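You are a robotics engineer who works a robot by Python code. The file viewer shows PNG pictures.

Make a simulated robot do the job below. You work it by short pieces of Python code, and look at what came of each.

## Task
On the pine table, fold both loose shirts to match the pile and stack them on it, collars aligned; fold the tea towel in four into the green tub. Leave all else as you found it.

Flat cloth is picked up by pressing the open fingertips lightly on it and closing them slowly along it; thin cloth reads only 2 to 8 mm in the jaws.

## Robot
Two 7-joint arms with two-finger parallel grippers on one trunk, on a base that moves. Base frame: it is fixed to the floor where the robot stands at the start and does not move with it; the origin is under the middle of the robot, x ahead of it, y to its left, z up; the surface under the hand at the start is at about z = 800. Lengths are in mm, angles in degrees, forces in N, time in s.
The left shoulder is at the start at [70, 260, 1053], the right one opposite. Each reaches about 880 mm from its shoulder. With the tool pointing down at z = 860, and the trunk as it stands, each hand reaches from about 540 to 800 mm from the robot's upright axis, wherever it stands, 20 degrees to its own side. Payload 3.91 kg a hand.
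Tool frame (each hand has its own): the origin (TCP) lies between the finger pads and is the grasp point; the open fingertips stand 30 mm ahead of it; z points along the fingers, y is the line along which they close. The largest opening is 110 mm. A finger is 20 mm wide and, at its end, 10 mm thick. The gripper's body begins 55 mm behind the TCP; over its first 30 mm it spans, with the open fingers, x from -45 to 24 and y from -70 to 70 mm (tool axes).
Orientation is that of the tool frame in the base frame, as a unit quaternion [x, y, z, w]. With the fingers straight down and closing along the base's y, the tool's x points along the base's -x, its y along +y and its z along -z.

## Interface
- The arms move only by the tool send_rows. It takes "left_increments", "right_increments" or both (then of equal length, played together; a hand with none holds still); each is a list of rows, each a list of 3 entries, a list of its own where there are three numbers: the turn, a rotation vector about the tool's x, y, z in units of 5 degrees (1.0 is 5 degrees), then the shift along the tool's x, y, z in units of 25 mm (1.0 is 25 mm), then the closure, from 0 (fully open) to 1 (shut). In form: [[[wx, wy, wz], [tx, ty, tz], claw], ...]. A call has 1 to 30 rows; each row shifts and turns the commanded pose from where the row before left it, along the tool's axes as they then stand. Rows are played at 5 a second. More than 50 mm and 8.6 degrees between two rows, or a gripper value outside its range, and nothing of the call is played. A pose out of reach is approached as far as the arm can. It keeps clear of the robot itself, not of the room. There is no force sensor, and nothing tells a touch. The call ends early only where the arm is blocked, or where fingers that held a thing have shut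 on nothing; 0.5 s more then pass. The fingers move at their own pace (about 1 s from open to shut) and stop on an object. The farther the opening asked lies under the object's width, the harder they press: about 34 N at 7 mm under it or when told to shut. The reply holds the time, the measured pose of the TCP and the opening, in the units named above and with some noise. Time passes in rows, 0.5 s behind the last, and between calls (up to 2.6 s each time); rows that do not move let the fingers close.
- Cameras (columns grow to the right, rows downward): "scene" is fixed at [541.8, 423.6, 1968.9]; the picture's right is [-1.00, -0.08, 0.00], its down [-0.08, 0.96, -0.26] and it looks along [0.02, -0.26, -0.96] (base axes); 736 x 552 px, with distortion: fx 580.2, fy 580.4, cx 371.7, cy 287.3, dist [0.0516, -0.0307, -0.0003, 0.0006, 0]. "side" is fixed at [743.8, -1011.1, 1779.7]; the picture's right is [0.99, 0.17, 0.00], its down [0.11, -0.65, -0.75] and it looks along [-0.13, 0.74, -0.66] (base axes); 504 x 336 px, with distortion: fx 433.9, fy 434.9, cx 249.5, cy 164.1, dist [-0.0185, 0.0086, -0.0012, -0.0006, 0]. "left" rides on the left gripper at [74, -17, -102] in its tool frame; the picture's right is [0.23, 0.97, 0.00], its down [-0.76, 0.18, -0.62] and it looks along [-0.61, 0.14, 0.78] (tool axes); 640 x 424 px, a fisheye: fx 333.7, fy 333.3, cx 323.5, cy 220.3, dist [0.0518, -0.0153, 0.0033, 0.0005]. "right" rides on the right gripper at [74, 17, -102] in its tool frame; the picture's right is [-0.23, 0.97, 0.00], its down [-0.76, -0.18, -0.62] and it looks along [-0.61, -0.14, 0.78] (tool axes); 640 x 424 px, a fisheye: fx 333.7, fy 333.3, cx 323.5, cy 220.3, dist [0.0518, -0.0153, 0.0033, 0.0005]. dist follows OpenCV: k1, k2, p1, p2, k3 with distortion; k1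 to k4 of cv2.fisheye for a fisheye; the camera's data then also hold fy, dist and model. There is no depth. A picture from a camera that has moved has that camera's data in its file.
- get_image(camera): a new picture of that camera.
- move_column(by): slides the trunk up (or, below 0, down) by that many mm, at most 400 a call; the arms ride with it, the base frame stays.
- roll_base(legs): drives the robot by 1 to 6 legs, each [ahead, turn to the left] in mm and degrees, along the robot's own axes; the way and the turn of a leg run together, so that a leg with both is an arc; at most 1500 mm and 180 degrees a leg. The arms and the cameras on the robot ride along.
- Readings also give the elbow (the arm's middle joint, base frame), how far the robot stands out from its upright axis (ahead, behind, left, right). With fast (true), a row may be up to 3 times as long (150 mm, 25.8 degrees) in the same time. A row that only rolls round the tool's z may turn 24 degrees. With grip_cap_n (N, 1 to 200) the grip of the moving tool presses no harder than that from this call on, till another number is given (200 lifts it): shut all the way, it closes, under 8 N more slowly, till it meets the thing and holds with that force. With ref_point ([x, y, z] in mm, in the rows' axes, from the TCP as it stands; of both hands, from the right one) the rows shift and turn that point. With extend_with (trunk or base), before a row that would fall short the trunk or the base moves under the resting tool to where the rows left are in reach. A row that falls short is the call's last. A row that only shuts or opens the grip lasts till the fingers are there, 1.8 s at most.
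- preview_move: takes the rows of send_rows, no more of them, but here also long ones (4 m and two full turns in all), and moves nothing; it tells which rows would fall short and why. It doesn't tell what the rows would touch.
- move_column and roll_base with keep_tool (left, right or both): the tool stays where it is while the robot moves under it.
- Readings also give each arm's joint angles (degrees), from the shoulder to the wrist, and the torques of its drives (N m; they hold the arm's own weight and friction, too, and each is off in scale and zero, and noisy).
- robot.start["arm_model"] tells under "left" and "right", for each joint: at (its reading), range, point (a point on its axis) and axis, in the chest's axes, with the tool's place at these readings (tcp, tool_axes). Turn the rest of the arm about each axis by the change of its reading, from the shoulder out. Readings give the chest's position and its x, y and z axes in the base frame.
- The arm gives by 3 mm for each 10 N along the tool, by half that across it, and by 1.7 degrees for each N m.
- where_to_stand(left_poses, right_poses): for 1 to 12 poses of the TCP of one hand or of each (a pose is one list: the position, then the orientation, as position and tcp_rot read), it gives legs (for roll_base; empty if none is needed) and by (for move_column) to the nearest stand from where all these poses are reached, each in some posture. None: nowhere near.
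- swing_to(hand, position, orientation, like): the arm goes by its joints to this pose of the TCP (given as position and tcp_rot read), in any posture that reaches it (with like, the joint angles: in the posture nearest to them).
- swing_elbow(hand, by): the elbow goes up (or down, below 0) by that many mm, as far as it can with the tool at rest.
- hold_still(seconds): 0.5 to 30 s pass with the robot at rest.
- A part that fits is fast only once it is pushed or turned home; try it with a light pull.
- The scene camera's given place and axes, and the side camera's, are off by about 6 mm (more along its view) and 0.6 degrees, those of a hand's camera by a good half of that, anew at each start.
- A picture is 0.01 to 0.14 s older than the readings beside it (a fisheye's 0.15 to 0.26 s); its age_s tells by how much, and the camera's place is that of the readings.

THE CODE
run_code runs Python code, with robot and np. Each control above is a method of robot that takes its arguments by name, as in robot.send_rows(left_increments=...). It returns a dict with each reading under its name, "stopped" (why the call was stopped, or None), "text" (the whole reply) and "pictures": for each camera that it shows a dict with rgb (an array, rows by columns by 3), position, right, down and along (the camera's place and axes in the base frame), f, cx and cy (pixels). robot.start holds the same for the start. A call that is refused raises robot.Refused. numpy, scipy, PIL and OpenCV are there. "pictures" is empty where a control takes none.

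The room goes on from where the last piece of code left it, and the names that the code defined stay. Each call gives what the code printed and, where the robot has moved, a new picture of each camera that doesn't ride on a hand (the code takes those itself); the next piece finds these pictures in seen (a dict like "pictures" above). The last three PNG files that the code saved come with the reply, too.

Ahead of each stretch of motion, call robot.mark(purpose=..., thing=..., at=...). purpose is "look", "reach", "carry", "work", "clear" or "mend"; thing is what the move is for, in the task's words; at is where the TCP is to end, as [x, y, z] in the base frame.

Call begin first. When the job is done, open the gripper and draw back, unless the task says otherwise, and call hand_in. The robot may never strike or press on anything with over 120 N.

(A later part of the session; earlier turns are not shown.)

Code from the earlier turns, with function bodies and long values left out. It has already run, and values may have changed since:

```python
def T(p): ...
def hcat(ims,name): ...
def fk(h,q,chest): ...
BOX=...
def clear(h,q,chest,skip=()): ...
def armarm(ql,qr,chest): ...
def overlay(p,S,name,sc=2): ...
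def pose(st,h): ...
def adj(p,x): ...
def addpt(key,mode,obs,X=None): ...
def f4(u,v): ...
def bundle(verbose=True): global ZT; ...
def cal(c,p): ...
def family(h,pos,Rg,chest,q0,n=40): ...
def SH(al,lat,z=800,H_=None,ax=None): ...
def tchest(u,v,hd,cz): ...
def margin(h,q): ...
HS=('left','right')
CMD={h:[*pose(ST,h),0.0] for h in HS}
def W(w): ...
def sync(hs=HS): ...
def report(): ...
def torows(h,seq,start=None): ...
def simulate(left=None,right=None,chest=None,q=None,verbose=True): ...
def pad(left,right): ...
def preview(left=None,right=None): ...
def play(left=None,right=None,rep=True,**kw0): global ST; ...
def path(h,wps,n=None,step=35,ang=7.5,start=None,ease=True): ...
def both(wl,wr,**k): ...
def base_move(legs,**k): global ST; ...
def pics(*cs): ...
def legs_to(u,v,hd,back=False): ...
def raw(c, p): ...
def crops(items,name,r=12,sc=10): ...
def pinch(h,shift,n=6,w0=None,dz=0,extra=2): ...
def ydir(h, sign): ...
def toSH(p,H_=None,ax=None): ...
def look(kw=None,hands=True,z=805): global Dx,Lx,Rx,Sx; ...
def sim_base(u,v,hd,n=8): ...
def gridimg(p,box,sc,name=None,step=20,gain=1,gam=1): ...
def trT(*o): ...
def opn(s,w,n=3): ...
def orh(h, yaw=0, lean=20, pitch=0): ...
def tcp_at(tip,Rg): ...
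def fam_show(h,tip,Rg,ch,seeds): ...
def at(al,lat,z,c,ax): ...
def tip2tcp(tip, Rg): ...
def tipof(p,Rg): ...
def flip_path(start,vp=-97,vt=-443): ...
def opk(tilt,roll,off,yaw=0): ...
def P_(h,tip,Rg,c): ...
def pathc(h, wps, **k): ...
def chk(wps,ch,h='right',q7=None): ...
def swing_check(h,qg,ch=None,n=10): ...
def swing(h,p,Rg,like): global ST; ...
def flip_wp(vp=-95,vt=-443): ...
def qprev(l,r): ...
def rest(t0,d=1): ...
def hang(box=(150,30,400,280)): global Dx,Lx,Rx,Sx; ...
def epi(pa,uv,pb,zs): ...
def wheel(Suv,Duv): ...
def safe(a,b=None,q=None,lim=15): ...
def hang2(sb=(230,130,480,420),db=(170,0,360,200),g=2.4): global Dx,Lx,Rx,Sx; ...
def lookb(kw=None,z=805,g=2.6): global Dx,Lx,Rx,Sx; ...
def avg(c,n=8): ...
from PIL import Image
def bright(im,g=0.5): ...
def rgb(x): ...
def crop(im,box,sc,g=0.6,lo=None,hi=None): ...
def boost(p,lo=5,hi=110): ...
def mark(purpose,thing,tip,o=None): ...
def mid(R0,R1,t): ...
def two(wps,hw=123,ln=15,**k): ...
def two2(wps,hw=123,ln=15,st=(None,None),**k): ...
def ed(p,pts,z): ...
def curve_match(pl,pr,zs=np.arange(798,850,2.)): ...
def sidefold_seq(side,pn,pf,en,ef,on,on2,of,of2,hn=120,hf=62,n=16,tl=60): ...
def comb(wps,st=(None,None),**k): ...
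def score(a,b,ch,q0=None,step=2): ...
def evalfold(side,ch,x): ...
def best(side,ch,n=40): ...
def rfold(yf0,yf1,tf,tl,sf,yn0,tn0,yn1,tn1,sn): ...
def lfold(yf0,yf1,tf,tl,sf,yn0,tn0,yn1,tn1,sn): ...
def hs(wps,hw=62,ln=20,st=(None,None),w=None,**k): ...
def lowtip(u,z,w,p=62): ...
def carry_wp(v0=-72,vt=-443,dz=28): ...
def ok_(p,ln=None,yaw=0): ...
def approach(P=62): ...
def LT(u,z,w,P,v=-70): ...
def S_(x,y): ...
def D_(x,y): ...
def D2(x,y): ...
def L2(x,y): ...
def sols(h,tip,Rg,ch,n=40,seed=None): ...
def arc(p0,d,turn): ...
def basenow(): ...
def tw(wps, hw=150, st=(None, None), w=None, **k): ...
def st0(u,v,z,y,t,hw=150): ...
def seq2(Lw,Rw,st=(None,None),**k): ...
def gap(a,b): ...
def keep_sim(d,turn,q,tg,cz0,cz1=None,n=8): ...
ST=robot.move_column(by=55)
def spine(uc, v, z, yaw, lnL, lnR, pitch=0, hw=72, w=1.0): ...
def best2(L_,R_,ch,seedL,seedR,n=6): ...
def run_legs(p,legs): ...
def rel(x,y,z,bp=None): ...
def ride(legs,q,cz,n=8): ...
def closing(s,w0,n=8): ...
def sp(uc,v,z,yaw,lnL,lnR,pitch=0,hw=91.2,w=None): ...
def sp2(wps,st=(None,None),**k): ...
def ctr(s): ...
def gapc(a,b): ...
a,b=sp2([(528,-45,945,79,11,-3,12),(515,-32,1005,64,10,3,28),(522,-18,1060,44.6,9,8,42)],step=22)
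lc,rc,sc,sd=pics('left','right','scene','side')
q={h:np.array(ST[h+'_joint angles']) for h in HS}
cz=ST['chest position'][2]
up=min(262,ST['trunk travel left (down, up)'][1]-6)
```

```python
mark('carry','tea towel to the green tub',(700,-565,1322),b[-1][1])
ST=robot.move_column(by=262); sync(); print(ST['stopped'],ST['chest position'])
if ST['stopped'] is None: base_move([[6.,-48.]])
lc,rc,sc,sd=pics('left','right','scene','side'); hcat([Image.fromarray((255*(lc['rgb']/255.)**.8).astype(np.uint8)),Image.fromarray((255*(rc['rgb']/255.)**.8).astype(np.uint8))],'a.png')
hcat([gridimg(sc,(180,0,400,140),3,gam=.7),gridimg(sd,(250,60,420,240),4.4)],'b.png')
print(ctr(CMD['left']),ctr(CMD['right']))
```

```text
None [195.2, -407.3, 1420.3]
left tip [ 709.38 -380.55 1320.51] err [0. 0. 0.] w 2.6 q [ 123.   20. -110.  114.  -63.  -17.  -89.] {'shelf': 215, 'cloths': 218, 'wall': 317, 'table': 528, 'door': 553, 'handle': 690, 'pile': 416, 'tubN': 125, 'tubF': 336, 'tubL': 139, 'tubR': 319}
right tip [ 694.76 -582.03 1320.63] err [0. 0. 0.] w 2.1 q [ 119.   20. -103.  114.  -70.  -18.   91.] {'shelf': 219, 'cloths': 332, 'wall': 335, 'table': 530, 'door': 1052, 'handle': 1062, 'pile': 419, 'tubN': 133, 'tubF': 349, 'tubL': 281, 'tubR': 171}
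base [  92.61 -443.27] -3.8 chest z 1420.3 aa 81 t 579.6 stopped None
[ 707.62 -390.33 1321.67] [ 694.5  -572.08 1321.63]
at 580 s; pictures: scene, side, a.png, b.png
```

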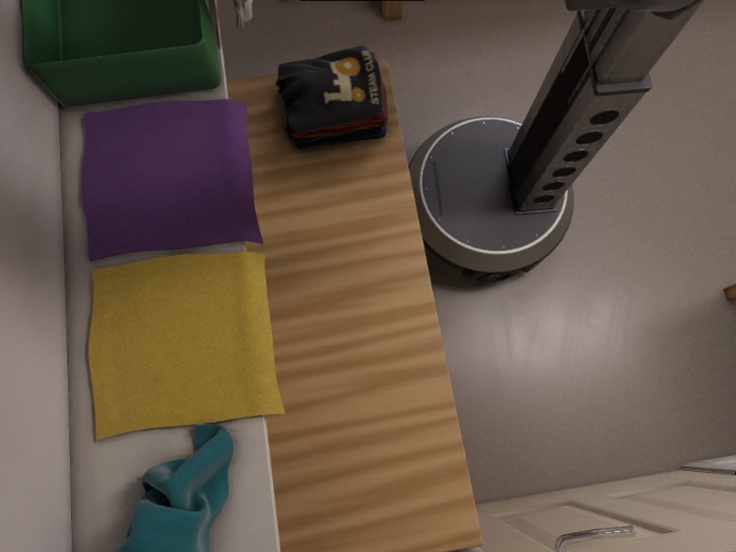

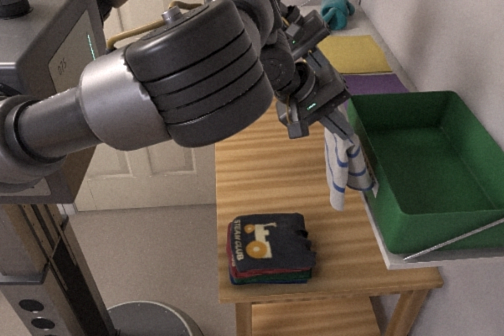

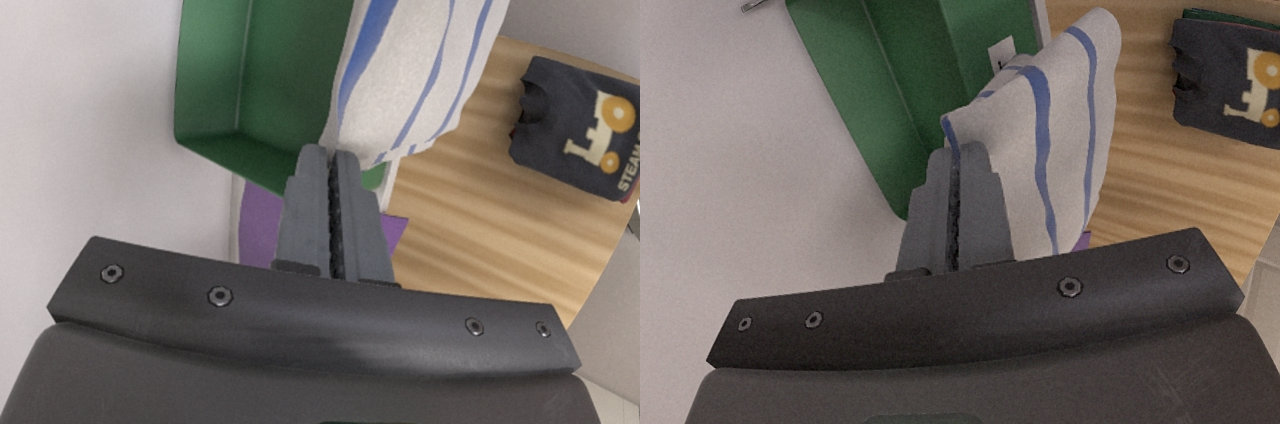

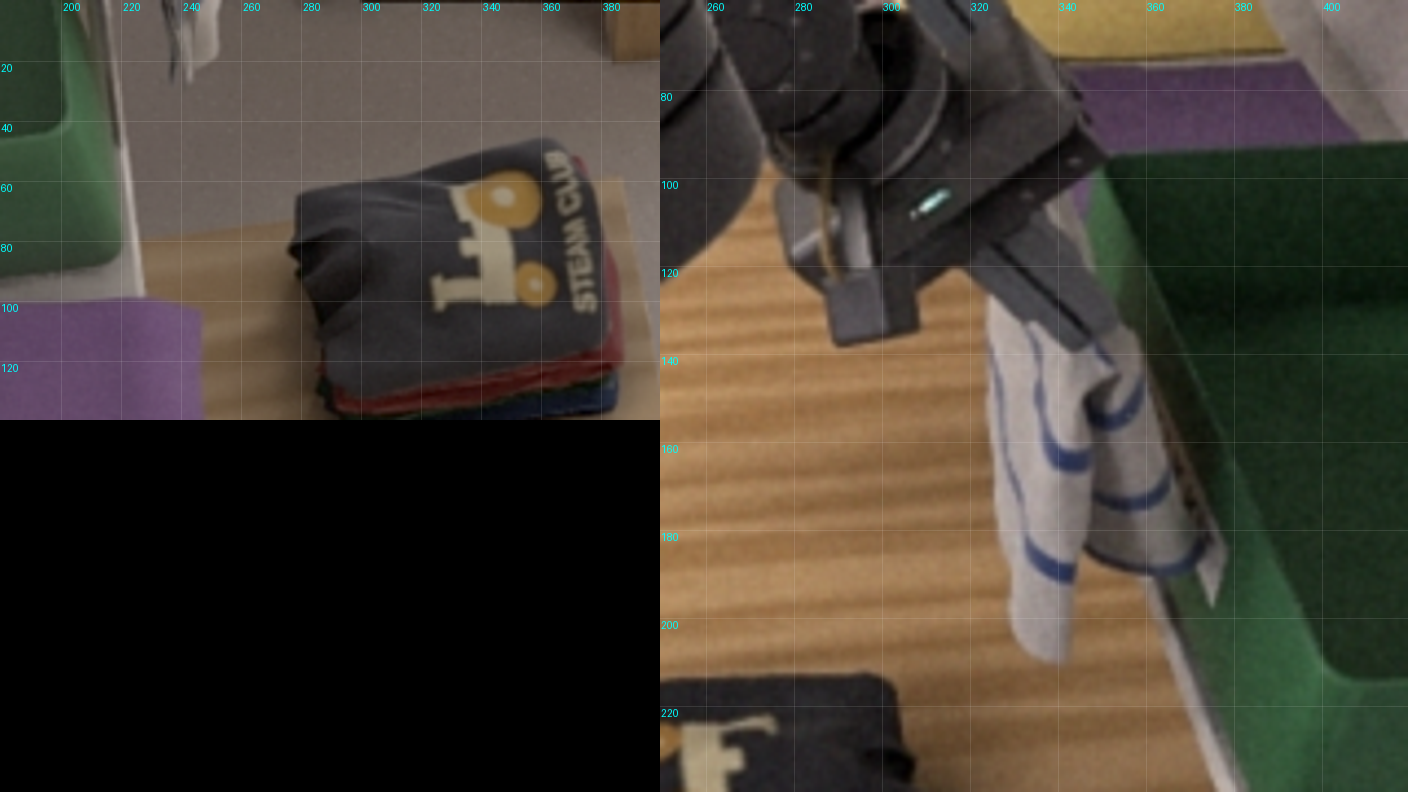

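```python
vt=-497
for ufar,pf in [(975,50),(990,56),(1000,60)]:
    A_,B_=sp2([(705,-485,1400,-2,9,4,46),(790,vt,1440,0,9,2,50),(920,vt,1415,0,9,1,pf),(ufar,vt,1345,0,9,1,pf),(ufar-5,vt,1305,0,9,1,pf-2),(915,vt,1245,0,9,2,38),(850,vt,1188,0,9,3,21)],step=25)
    print(ufar,pf); simulate(A_,B_); preview(A_,B_)
sd=avg('side',3)
print('leg',ed(sd,[(236.5,306),(252,306)],745),ed(sd,[(237,335),(252,335)],600),'disc front',ed(sd,[(204,335)],220))
sc=avg('scene',3); print([ed(sc,[(410,180)],z) for z in (60,150,230)])
```

```text
975 50
n 29 {'l.wall': (66, 18), 'l.tubN': (-4, 28), 'l.tubL': (31, 28), 'l.marg': (17, 4), 'r.wall': (68, 18), 'r.tubN': (0, 28), 'r.tubR': (53, 28), 'r.marg': (10, 3), 'aa': (63, 14)} {'left': array([ 103.,    3., -116.,   53.,  -57.,   13., -122.]), 'right': array([  97.,   -1., -103.,   35.,  -69.,    6.,   35.])}
preview: every row is in reach
990 56
n 29 {'l.wall': (55, 18), 'l.tubN': (-4, 28), 'l.tubL': (31, 28), 'l.marg': (17, 3), 'r.wall': (55, 18), 'r.tubN': (0, 28), 'r.tubR': (53, 28), 'r.marg': (10, 3), 'aa': (63, 14)} {'left': array([ 102.,    3., -116.,   52.,  -57.,   13., -122.]), 'right': array([ 100.,   -1., -112.,   40.,  -64.,   12.,   42.])}
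preview: every row is in reach
1000 60
n 30 {'l.wall': (46, 18), 'l.tubN': (-4, 29), 'l.tubL': (31, 29), 'l.marg': (17, 3), 'r.wall': (46, 18), 'r.tubN': (0, 29), 'r.tubR': (53, 29), 'r.marg': (10, 3), 'aa': (63, 14)} {'left': array([ 102.,    3., -115.,   52.,  -58.,   12., -122.]), 'right': array([ 100.,   -1., -112.,   40.,  -64.,   12.,   42.])}
preview: every row is in reach
leg [[ 484.98 -547.5 ]
 [ 525.62 -550.8 ]] [[ 482.48 -553.23]
 [ 525.01 -556.67]] disc front [[ 360.44 -348.6 ]]
[array([[ 329.39, -579.49]]), array([[ 343.46, -538.88]]), array([[ 355.96, -502.78]])]
at 582 s; pictures: scene, side
```

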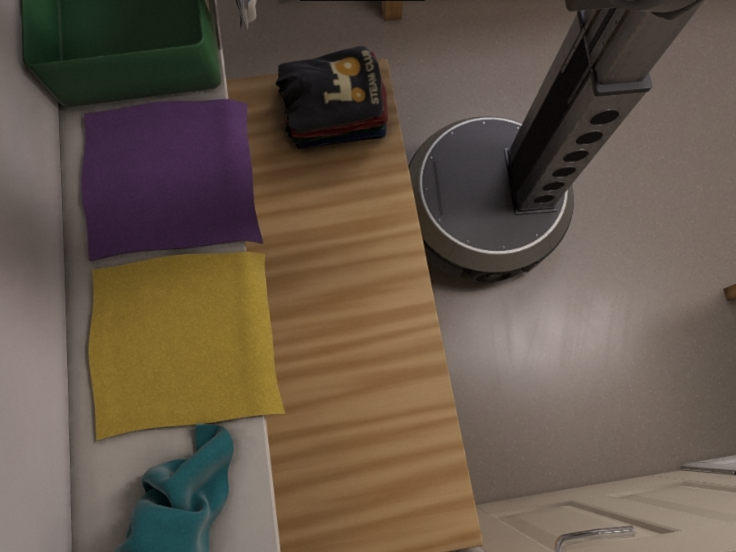

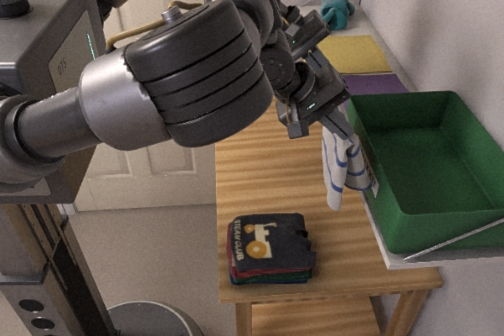

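```python
a,b=sp2([(703,-484,1400,-2,9,4,45),(790,vt,1445,0,9,0,46),(895,vt,1425,0,9,-4,48),(935,vt,1362,0,9,-5,48,92)],step=25)
print(gapc(a,b))
mark('carry','tea towel into the green tub',(850,vt-91,1188),sp(850,vt,1188,0,9,0,21)[1][1])
if safe(a,b,lim=20): play(a,b)
lc,rc,sc,sd=pics('left','right','scene','side'); hcat([Image.fromarray((255*(lc['rgb']/255.)**.8).astype(np.uint8)),Image.fromarray((255*(rc['rgb']/255.)**.8).astype(np.uint8))],'a.png')
hcat([gridimg(sc,(10,0,230,120),2.6,gam=.7),gridimg(sd,(340,70,504,250),4.6,gam=.8)],'b.png')
```

```text
[181.8 181.5 181.5 181.9 182.8 183.1 182.8 182.4 182.1 182.  181.9 181.9
 182.2 182.5 182.8 183.2 183.6 184. ]
n 18 {'l.marg': (17, 3), 'r.marg': (10, 3), 'aa': (47, 16)} {'left': array([ 114.,    4., -117.,   53.,  -48.,   -0., -124.]), 'right': array([ 111.,   -5., -117.,   37.,  -56.,   -0.,   46.])}
preview: every row is in reach
left tip [ 935.11 -396.36 1360.96] err [-1.11 -1.12 -0.03] w 2.6 q [ 113.    5. -116.   54.  -48.   -1. -124.] {'shelf': 229, 'cloths': 237, 'wall': 104, 'table': 557, 'door': 653, 'handle': 691, 'pile': 461, 'tubN': 134, 'tubF': 172, 'tubL': 135, 'tubR': 308}
right tip [ 935.32 -584.53 1361.27] err [-0.12 -1.16 -0.5 ] w 2.1 q [ 111.   -5. -119.   38.  -55.    0.   48.] {'shelf': 229, 'cloths': 335, 'wall': 105, 'table': 557, 'door': 1030, 'handle': 1127, 'pile': 461, 'tubN': 133, 'tubF': 171, 'tubL': 262, 'tubR': 163}
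base [  92.61 -443.27] -3.8 chest z 1420.7 aa 47 t 585.7 stopped None
at 586 s; pictures: scene, side, a.png, b.png
```

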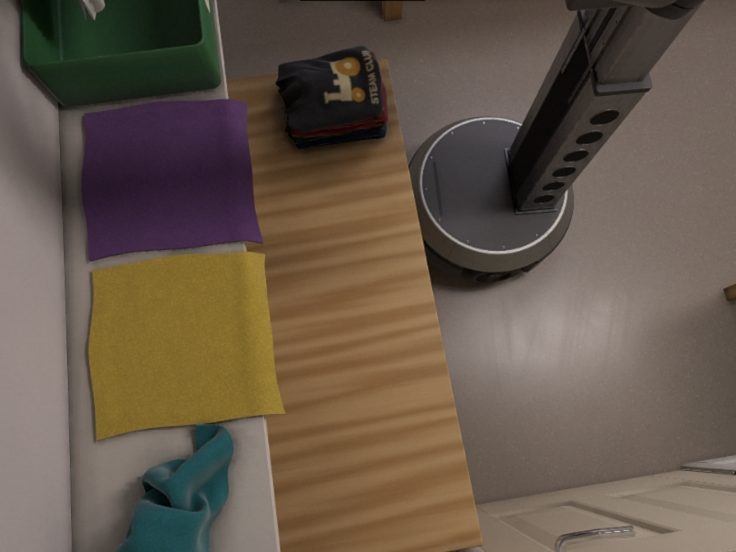

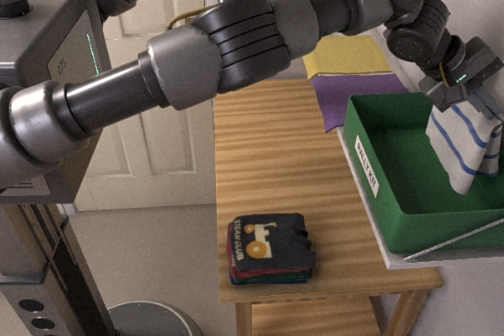

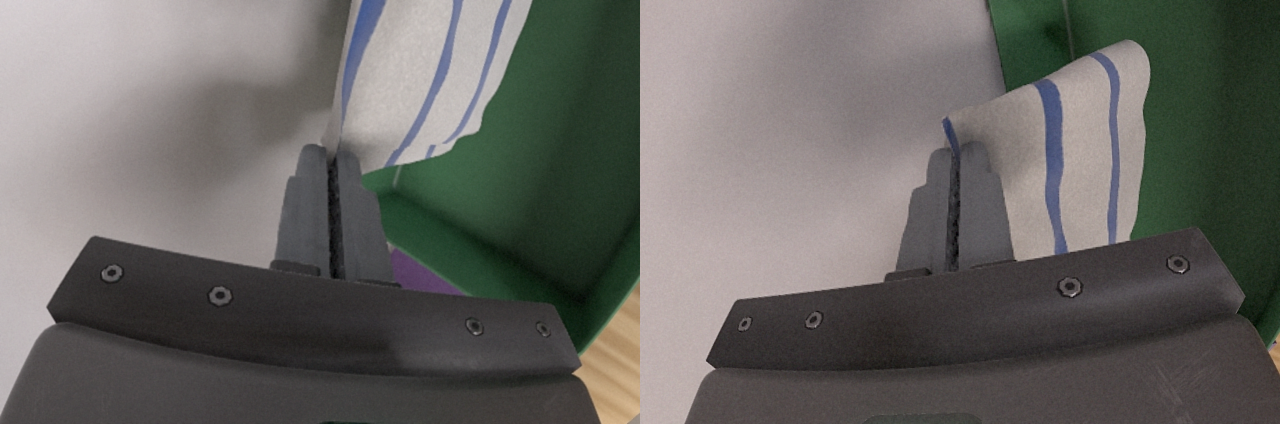

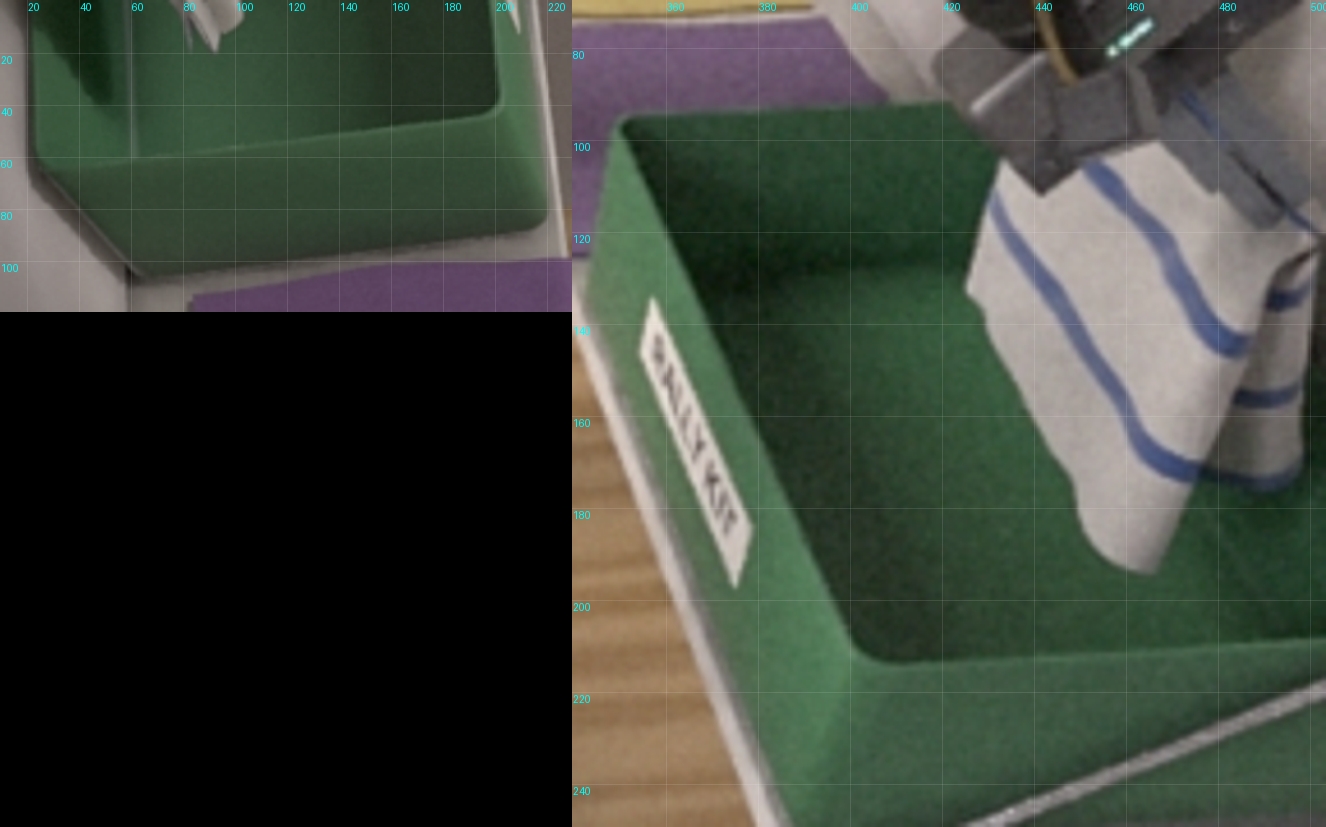

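```python
print('left near corner',trT((sd,(425.3,133)),(lc,(481,128))))
print('right near corner',trT((sd,(465,194)),(rc,(490,41))))
for z in (1170,1190): print(z,ed(sc,[(92,19),(82,18)],z),ed(sd,[(425.3,133),(465,194),(497,174)],z))
```

```text
left near corner (array([ 922.9, -428.7, 1196.2]), [3.3, 3.3])
right near corner (array([ 924.6, -617.7, 1195.9]), [1.8, 1.8])
1170 [[ 952.49 -429.58]
 [ 967.83 -433.69]] [[ 939.3  -395.84]
 [ 942.47 -593.55]
 [1034.48 -543.42]]
1190 [[ 944.37 -411.78]
 [ 959.33 -415.79]] [[ 924.06 -420.9 ]
 [ 927.13 -612.09]
 [1016.1  -563.61]]
at 586 s; pictures: none, as the robot has not moved
```

```python
G=np.array([[x,y,z] for x in np.linspace(-45,24,6) for y in np.linspace(-72,72,25) for z in (-55,-70,-85,-100)])
def boxclear(seq):
    m=1e9
    for p,Rg,c_ in seq:
        w_=110*(1-c_); F=np.array([[x,s*(w_/2+t),z] for x in(-10,10) for s in(-1,1) for t,z in[(10,30),(14,5),(17,-20),(20,-40),(20,-55)]])
        C=T(p+np.r_[G,F]@Rg.T)
        for k in ('tubN','tubF','tubL','tubR','wall'):
            lo,hi=BOX[k]; m=min(m,np.linalg.norm(np.maximum(np.maximum(np.array(lo)-C,C-np.array(hi)),0),axis=1).min())
    return round(m,1)
a,b=sp2([(985,vt,1345,0,9,-3,56,92),(1004,vt,1322,0,9,-2,60,92)],step=14)
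a2,b2=sp2([(994,vt,1298,0,9,-2,57,92),(955,vt,1268,0,9,-1,48,92),(905,vt,1235,0,9,1,37,92)],st=(a[-1],b[-1]),step=16)
a3,b3=sp2([(870,vt,1208,0,8,2,28,92),(845,vt,1192,0,7,3,22,92)],st=(a2[-1],b2[-1]),step=14)
print(boxclear(a+a2+a3),boxclear(b+b2+b3),gapc(a+a2+a3,b+b2+b3)); simulate(a+a2+a3,b+b2+b3); preview(a+a2+a3,b+b2+b3)
A_,B_=a+[a[-1]]+a2,b+[b[-1]]+b2
if safe(A_,B_,lim=10): play(A_,B_)
lc,rc,sc,sd=pics('left','right','scene','side'); hcat([Image.fromarray((255*(lc['rgb']/255.)**.7).astype(np.uint8)),Image.fromarray((255*(rc['rgb']/255.)**.7).astype(np.uint8))],'a.png')
hcat([gridimg(sc,(10,0,230,120),2.6,gam=.7),gridimg(sd,(340,70,504,250),4.6,gam=.8)],'b.png')
```

```text
9.9 15.7 [184.  184.  184.  184.  184.  184.  184.  184.  184.  184.  183.9 183.9
 184.  184.  183.9 183.9 184.  184.  184.  184.  184.  184.  184.  184. ]
n 24 {'l.wall': (42, 7), 'l.tubN': (0, 23), 'l.tubL': (36, 22), 'l.marg': (24, 4), 'r.wall': (42, 7), 'r.tubN': (3, 23), 'r.tubR': (56, 23), 'r.marg': (12, 6), 'aa': (48, 0)} {'left': array([ 103.,    3., -116.,   55.,  -58.,   10., -120.]), 'right': array([ 102.,    1., -116.,   47.,  -60.,   13.,   48.])}
preview: every row is in reach
n 19 {'l.wall': (42, 7), 'l.tubN': (26, 18), 'l.tubL': (43, 18), 'l.marg': (24, 4), 'r.wall': (42, 7), 'r.tubN': (28, 18), 'r.marg': (12, 6), 'aa': (48, 0)} {'left': array([ 105.,    5., -117.,   55.,  -49.,   -0., -123.]), 'right': array([ 103.,    0., -117.,   46.,  -52.,    2.,   48.])}
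preview: every row is in reach
left tip [ 905.1  -396.79 1234.88] err [-0.98 -1.62  1.04] w 2.6 q [ 105.    5. -117.   56.  -49.   -0. -122.] {'shelf': 121, 'cloths': 136, 'wall': 114, 'table': 451, 'door': 651, 'handle': 691, 'pile': 352, 'tubN': 27, 'tubF': 123, 'tubL': 45, 'tubR': 238}
right tip [ 905.28 -591.65 1234.7 ] err [ 0.28 -0.85 -0.26] w 2.1 q [ 103.    0. -118.   46.  -52.    3.   49.] {'shelf': 119, 'cloths': 278, 'wall': 114, 'table': 453, 'door': 1059, 'handle': 1113, 'pile': 356, 'tubN': 28, 'tubF': 121, 'tubL': 232, 'tubR': 80}
base [  92.61 -443.27] -3.8 chest z 1420.1 aa 65 t 593.9 stopped None
at 594 s; pictures: scene, side, a.png, b.png
```

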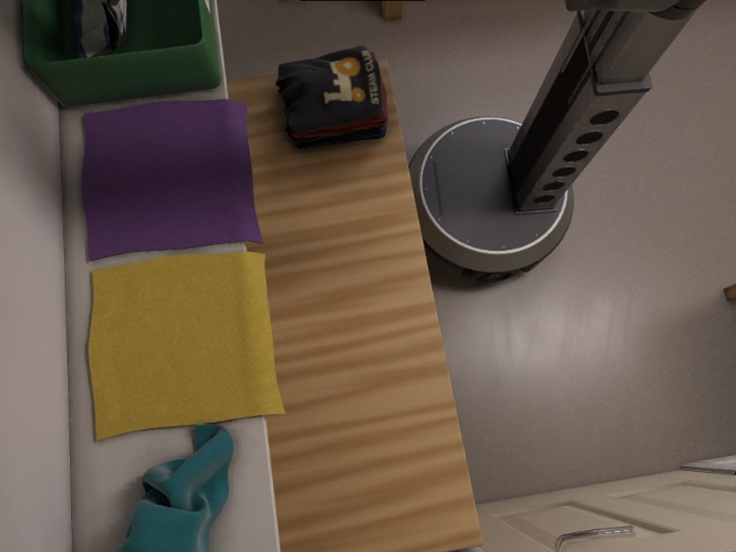

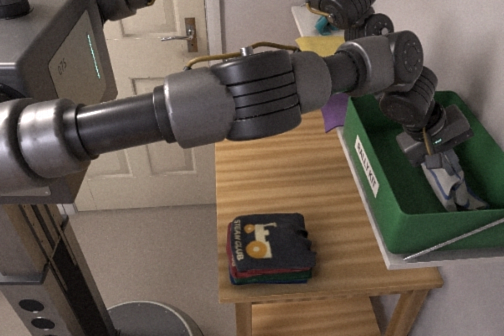

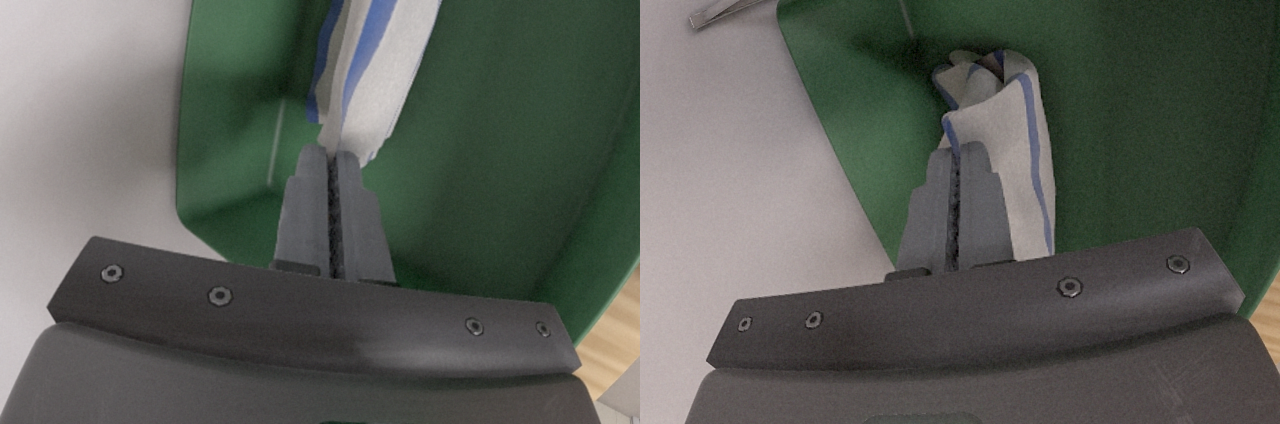

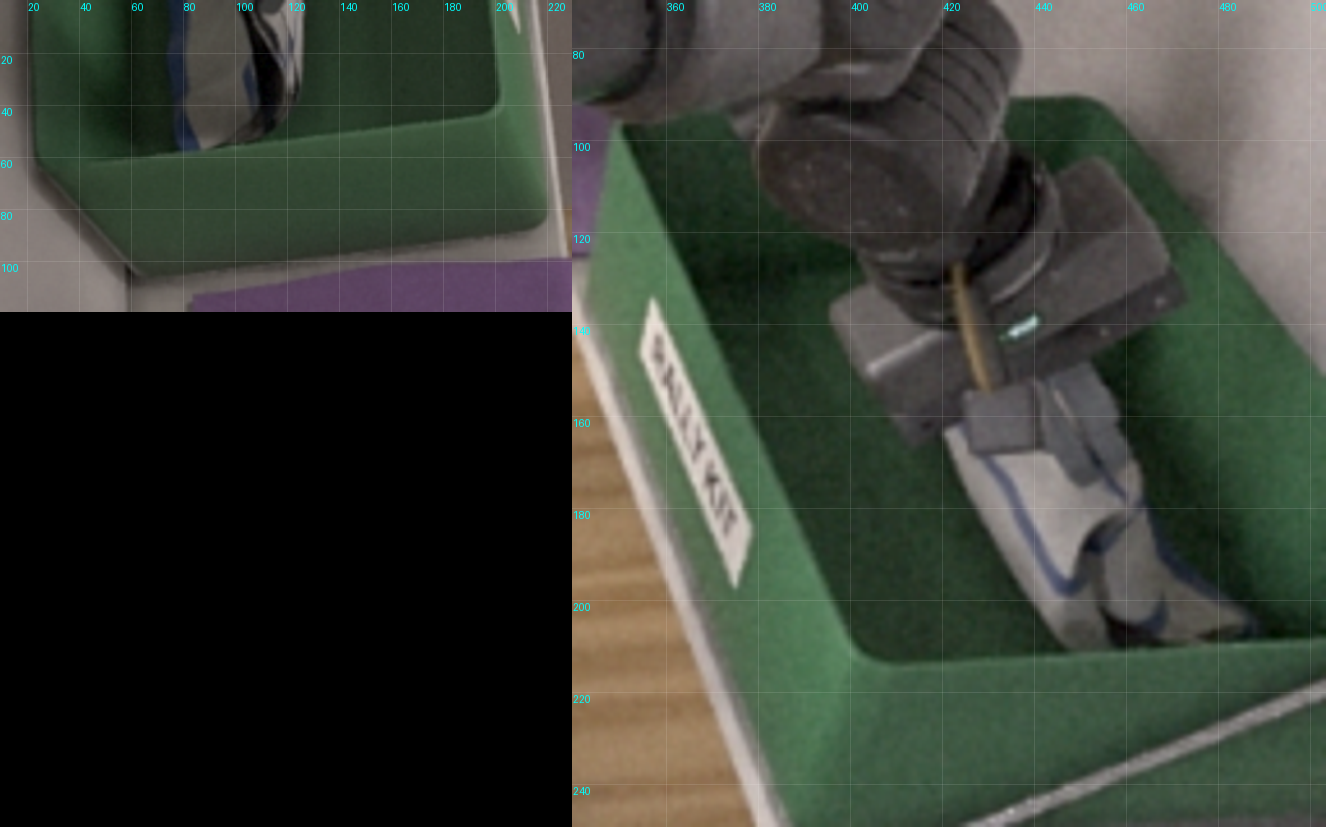

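```python
lc=avg('left',8); rc=avg('right',8); sc=avg('scene',8); sd=avg('side',8)
hcat([crop(rc['rgb'],(270,20,440,200),5,g=.55),crop(lc['rgb'],(280,0,450,180),5,g=.55)],'a.png')
hcat([crop(sc['rgb'],(55,0,140,70),9,g=.5),crop(sd['rgb'],(415,150,500,220),9,g=.6)],'b.png')
print(ed(sc,[(76,30),(77,55),(75,5)],1133),ed(rc,[(293,76),(312,53),(345,55)],1133),ed(lc,[(309,120),(313,60)],1133))
```

```text
[[ 994.32 -445.1 ]
 [ 994.95 -397.49]
 [ 993.68 -493.82]] [[1007.65 -597.06]
 [ 981.47 -614.85]
 [ 952.35 -611.49]] [[ 988.52 -396.09]
 [ 997.29 -444.49]]
at 594 s; pictures: a.png, b.png
```

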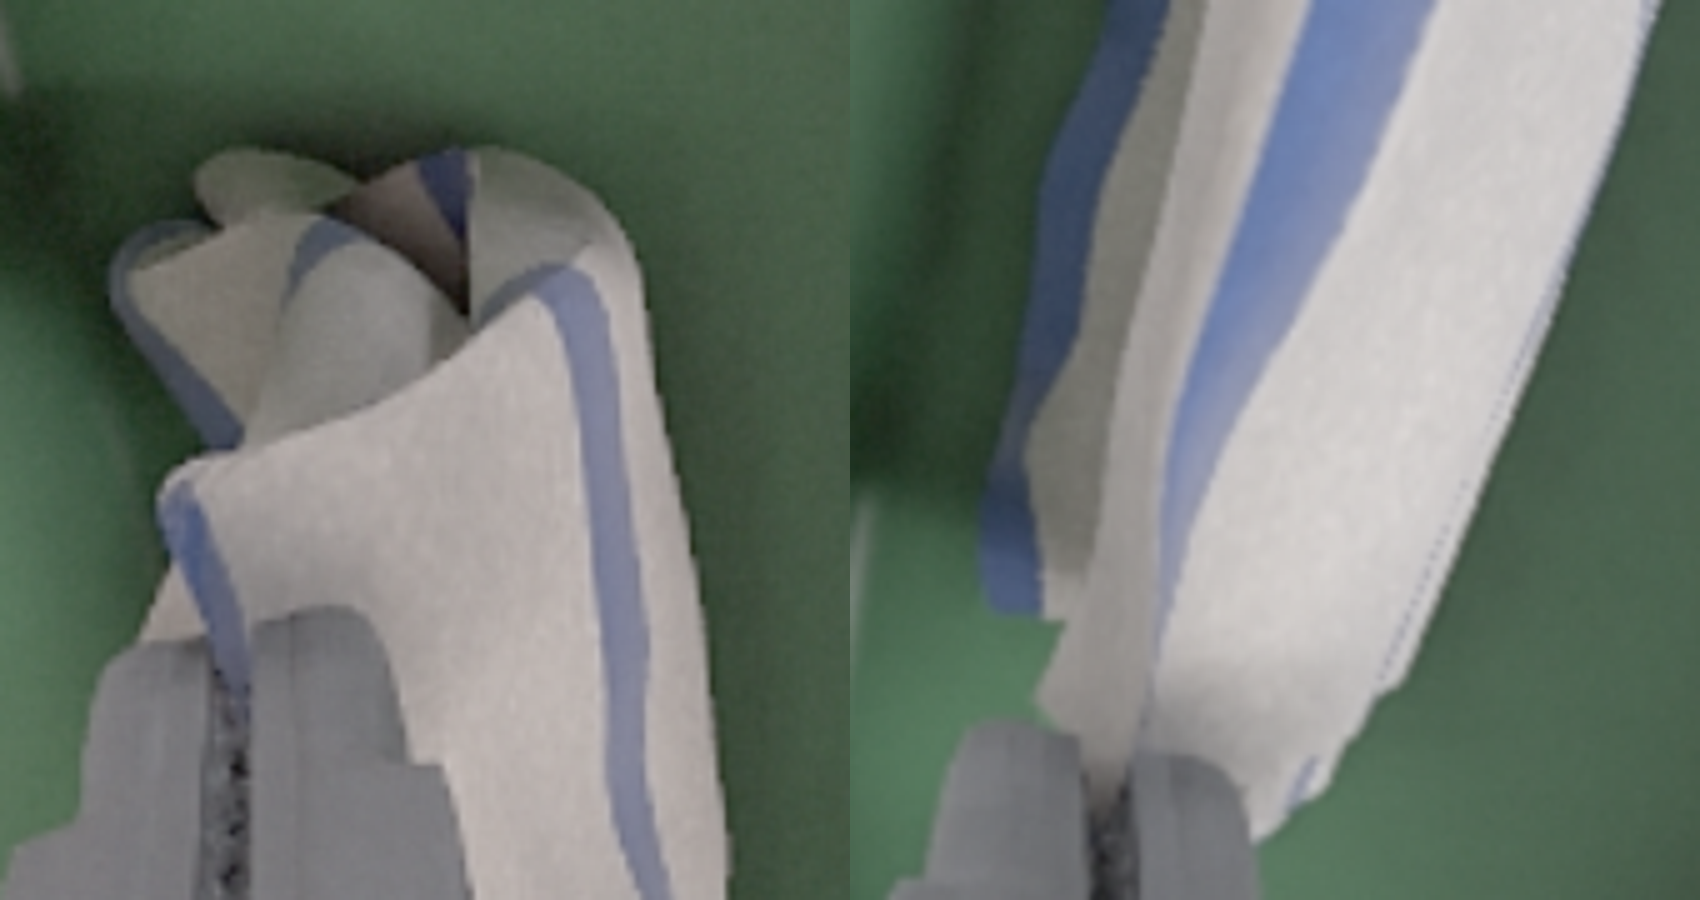

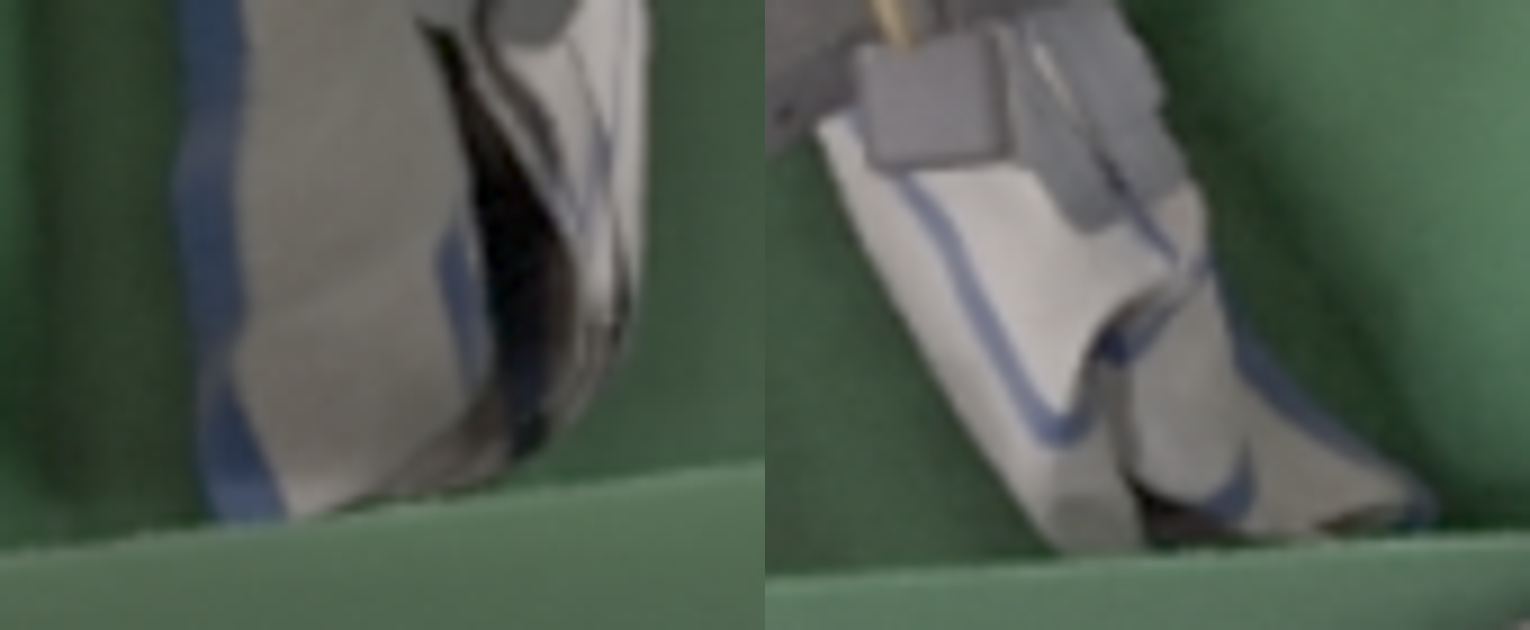

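```python
a3,b3=sp2([(870,vt,1210,0,8,2,28,92.5),(843,vt,1194,0,7,3,22,92.5)],step=12)
print(boxclear(a3),boxclear(b3))
if min(boxclear(a3),boxclear(b3))>8 and safe(a3,b3,lim=-3): play(a3,b3)
lc=avg('left',5); rc=avg('right',5); sc=avg('scene',5); sd=avg('side',5)
hcat([crop(rc['rgb'],(200,0,440,240),3.6,g=.55),crop(lc['rgb'],(210,0,450,240),3.6,g=.55)],'a.png')
hcat([crop(sc['rgb'],(55,0,210,70),5,g=.5),crop(sd['rgb'],(380,130,500,220),7,g=.6)],'b.png')
```

```text
12.7 18.3
n 7 {'l.tubN': (3, 6), 'l.tubL': (36, 5), 'l.marg': (25, 6), 'r.tubN': (5, 6), 'r.marg': (23, 0)} {'left': array([ 104.,    4., -116.,   56.,  -59.,   10., -120.]), 'right': array([ 103.,    2., -116.,   49.,  -60.,   13.,   49.])}
preview: every row is in reach
left tip [ 842.72 -395.98 1193.93] err [-0.66 -1.39  1.09] w 2.6 q [ 104.    4. -116.   56.  -59.   10. -120.] {'shelf': 82, 'cloths': 122, 'wall': 147, 'table': 435, 'door': 653, 'handle': 691, 'pile': 323, 'tubN': 4, 'tubF': 148, 'tubL': 38, 'tubR': 220}
right tip [ 842.94 -596.55 1193.2 ] err [-0.09 -1.74 -0.48] w 2.1 q [ 102.    2. -115.   49.  -61.   12.   48.] {'shelf': 82, 'cloths': 275, 'wall': 147, 'table': 437, 'door': 1063, 'handle': 1098, 'pile': 328, 'tubN': 5, 'tubF': 149, 'tubL': 234, 'tubR': 57}
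base [  92.61 -443.27] -3.8 chest z 1420.1 aa 67 t 596.0 stopped None
at 596 s; pictures: scene, side, a.png, b.png
```

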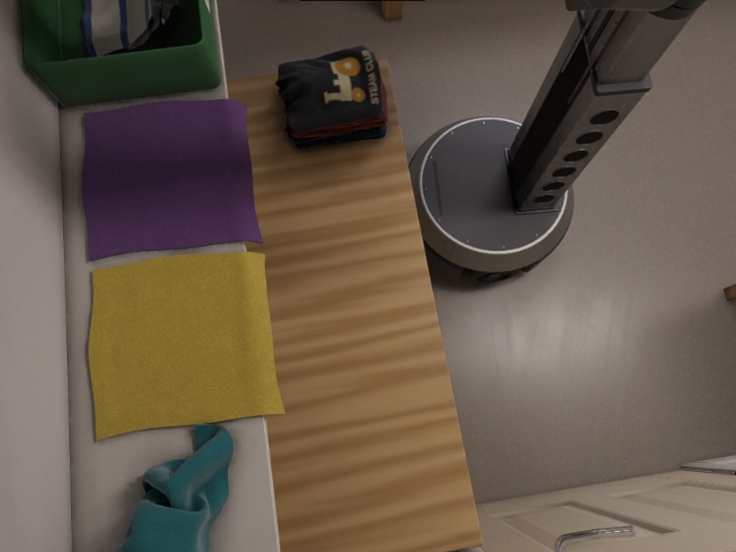

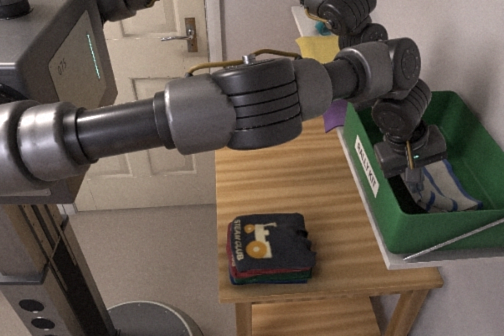

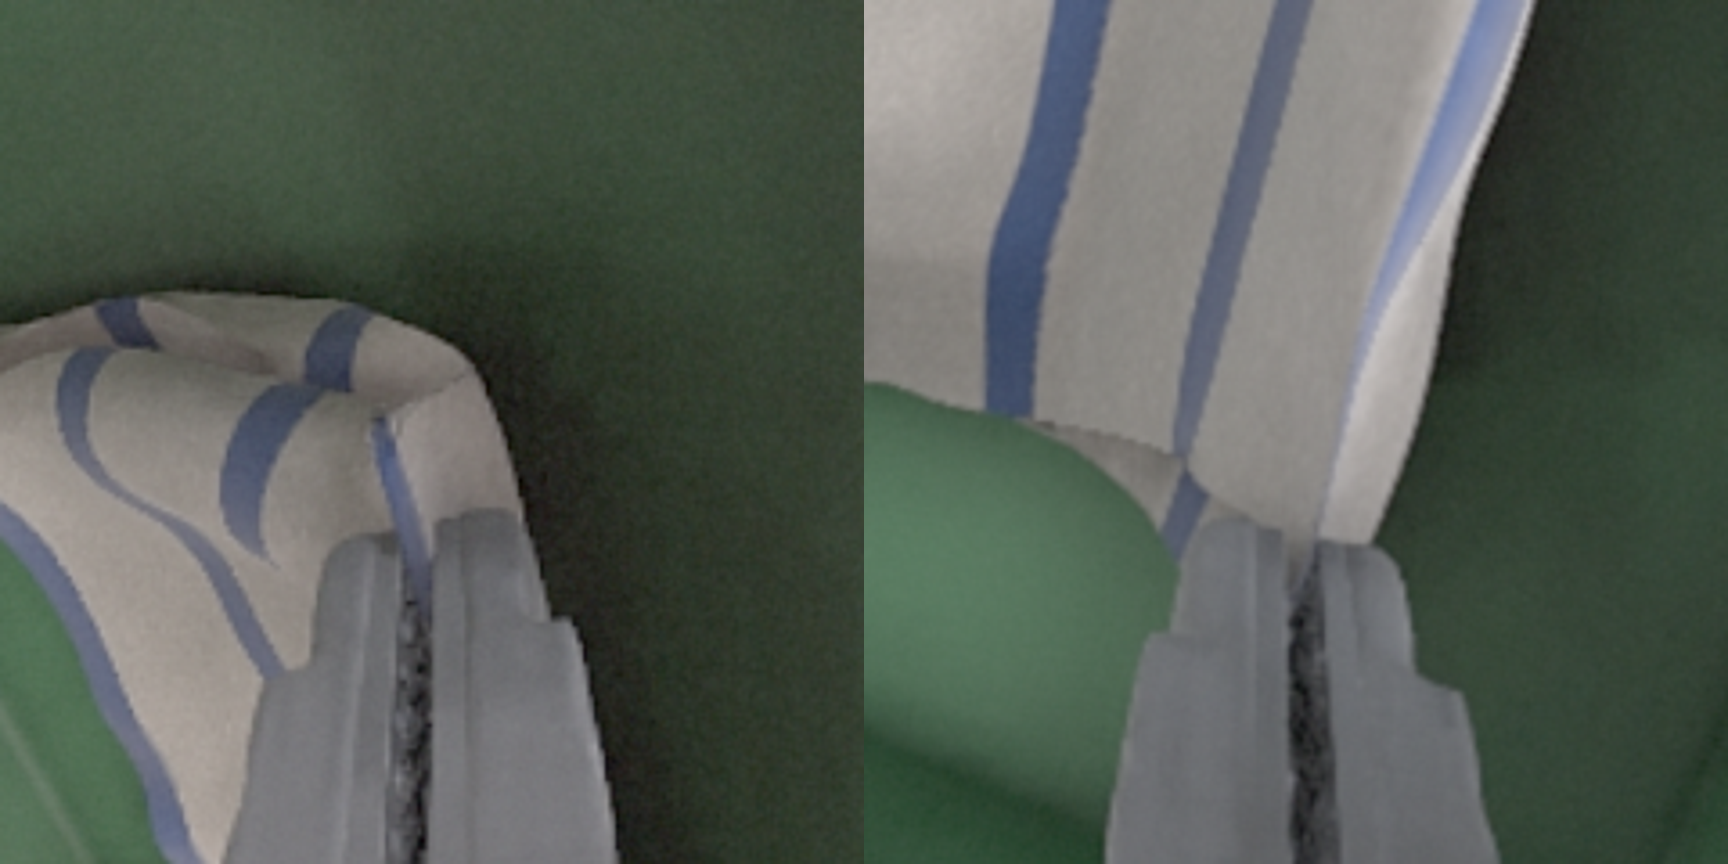

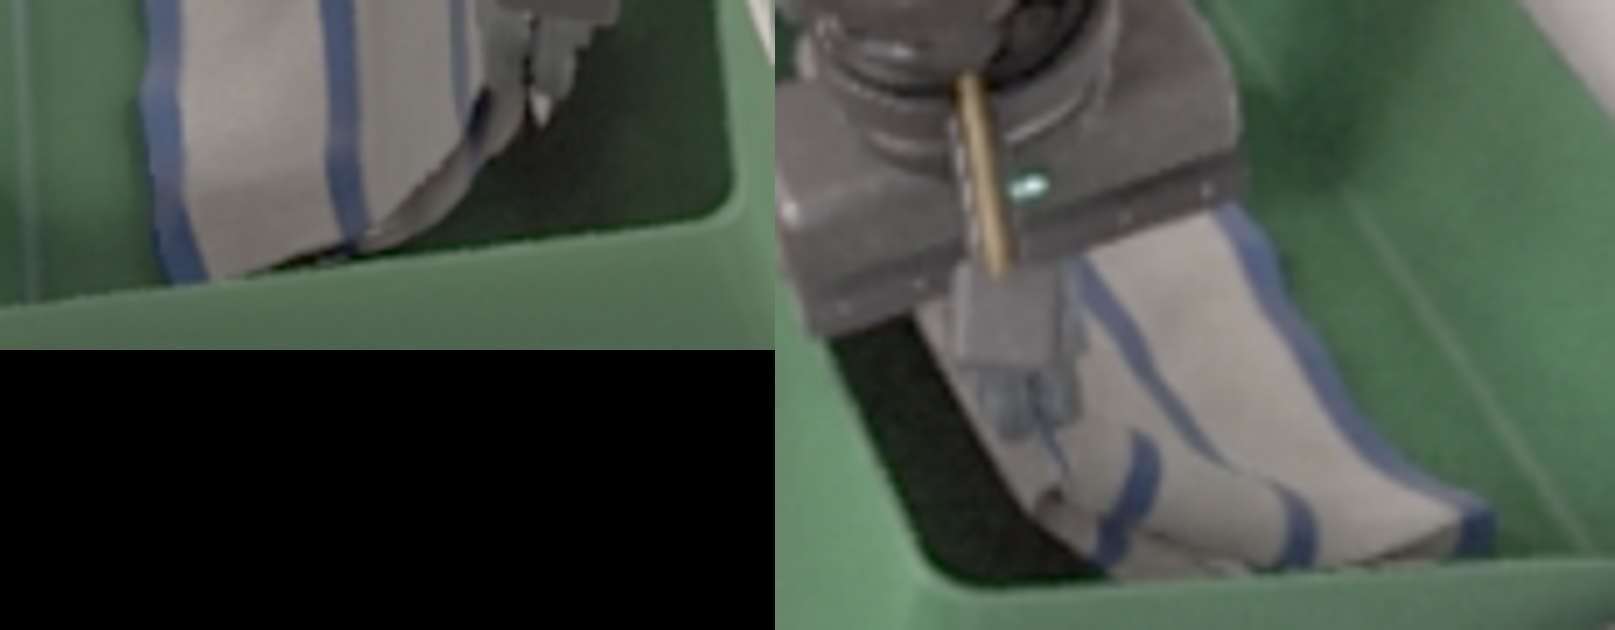

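```python
for u,z,p in [(836,1180,15),(832,1172,10),(830,1166,6)]:
    a,b=sp2([(u,vt,z,0,7,5,p,92.5)],n=4); print((u,z,p),boxclear(a+opn(a[-1],26,1)),boxclear(b+opn(b[-1],26,1))); simulate(a,b); preview(a,b)
```

```text
(836, 1180, 15) 10.8 12.8
n 4 {'l.shelf': (69, 3), 'l.tubN': (-2, 3), 'l.tubL': (34, 3), 'l.marg': (22, 3), 'r.shelf': (69, 3), 'r.tubN': (1, 3), 'r.tubR': (48, 3), 'r.marg': (19, 3), 'aa': (68, 0)} {'left': array([ 102.,   -1., -119.,   45.,  -62.,   21., -124.]), 'right': array([ 100.,   -4., -121.,   34.,  -63.,   26.,   42.])}
preview: every row is in reach
(832, 1172, 10) 8.5 12.2
n 4 {'l.shelf': (61, 3), 'l.tubN': (-4, 3), 'l.tubL': (33, 3), 'l.marg': (17, 3), 'r.shelf': (61, 3), 'r.tubN': (-2, 3), 'r.tubR': (44, 3), 'r.marg': (7, 3), 'aa': (60, 3)} {'left': array([ 100.,   -6., -125.,   33.,  -64.,   33., -129.]), 'right': array([  98.,  -12., -140.,   20.,  -60.,   48.,   43.])}
preview: every row is in reach
(830, 1166, 6) 6.8 10.5
n 4 {'l.shelf': (56, 3), 'l.tubN': (-6, 3), 'l.tubL': (32, 3), 'l.marg': (6, 3), 'r.shelf': (56, 3), 'r.tubN': (-2, 3), 'r.tubR': (38, 3), 'r.marg': (3, 2), 'r.ok': (-15, 3), 'aa': (48, 3)} {'left': array([  98.,  -12., -141.,   21.,  -60.,   51., -128.]), 'right': array([  97.,  -12., -144.,   20.,  -58.,   56.,   46.])}
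preview: every row is in reach
at 596 s; pictures: scene, side
```

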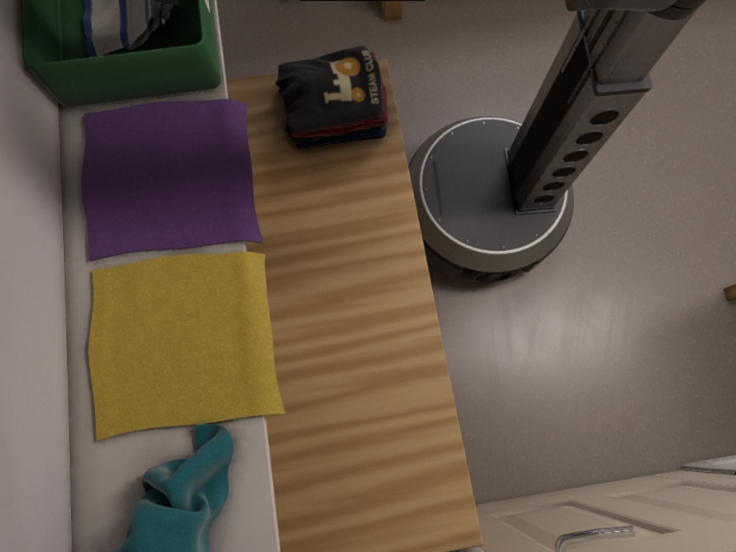

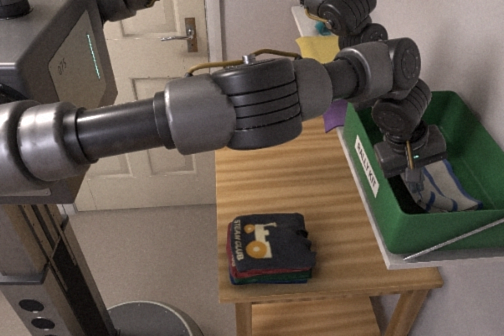

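```python
a,b=sp2([(830,vt,1182,0,7,5,15,92.5)],n=4)
a+=opn(a[-1],28,5); b+=opn(b[-1],28,5); print(boxclear(a),boxclear(b))
if min(boxclear(a),boxclear(b))>8 and safe(a,b,lim=-5): play(a,b)
lc=avg('left',5); rc=avg('right',5); sc=avg('scene',5); sd=avg('side',5)
hcat([crop(rc['rgb'],(140,0,480,280),2.5,g=.55),crop(lc['rgb'],(140,0,480,280),2.5,g=.55)],'a.png')
hcat([crop(sc['rgb'],(55,0,210,70),5,g=.5),crop(sd['rgb'],(370,130,500,220),6.5,g=.6)],'b.png')
```

```text
8.4 8.9
n 9 {'l.tubN': (1, 3), 'l.tubL': (36, 0), 'l.marg': (22, 3), 'r.tubN': (4, 2), 'r.marg': (20, 3)} {'left': array([ 103.,    1., -117.,   49.,  -62.,   19., -123.]), 'right': array([ 101.,   -2., -118.,   39.,  -64.,   23.,   43.])}
preview: every row is in reach
left tip [ 829.15 -395.51 1182.1 ] err [-1.23 -1.03  1.24] w 28.6 q [ 103.    1. -117.   49.  -62.   19. -123.] {'shelf': 73, 'cloths': 113, 'wall': 147, 'table': 433, 'door': 653, 'handle': 691, 'pile': 310, 'tubN': 3, 'tubF': 144, 'tubL': 38, 'tubR': 217}
right tip [ 830.29 -599.29 1181.23] err [-0.15 -1.09 -0.07] w 28.1 q [ 101.   -1. -117.   41.  -64.   22.   44.] {'shelf': 71, 'cloths': 277, 'wall': 147, 'table': 434, 'door': 1062, 'handle': 1100, 'pile': 314, 'tubN': 4, 'tubF': 144, 'tubL': 237, 'tubR': 49}
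base [  92.61 -443.27] -3.8 chest z 1420.1 aa 73 t 598.3 stopped None
at 598 s; pictures: scene, side, a.png, b.png
```

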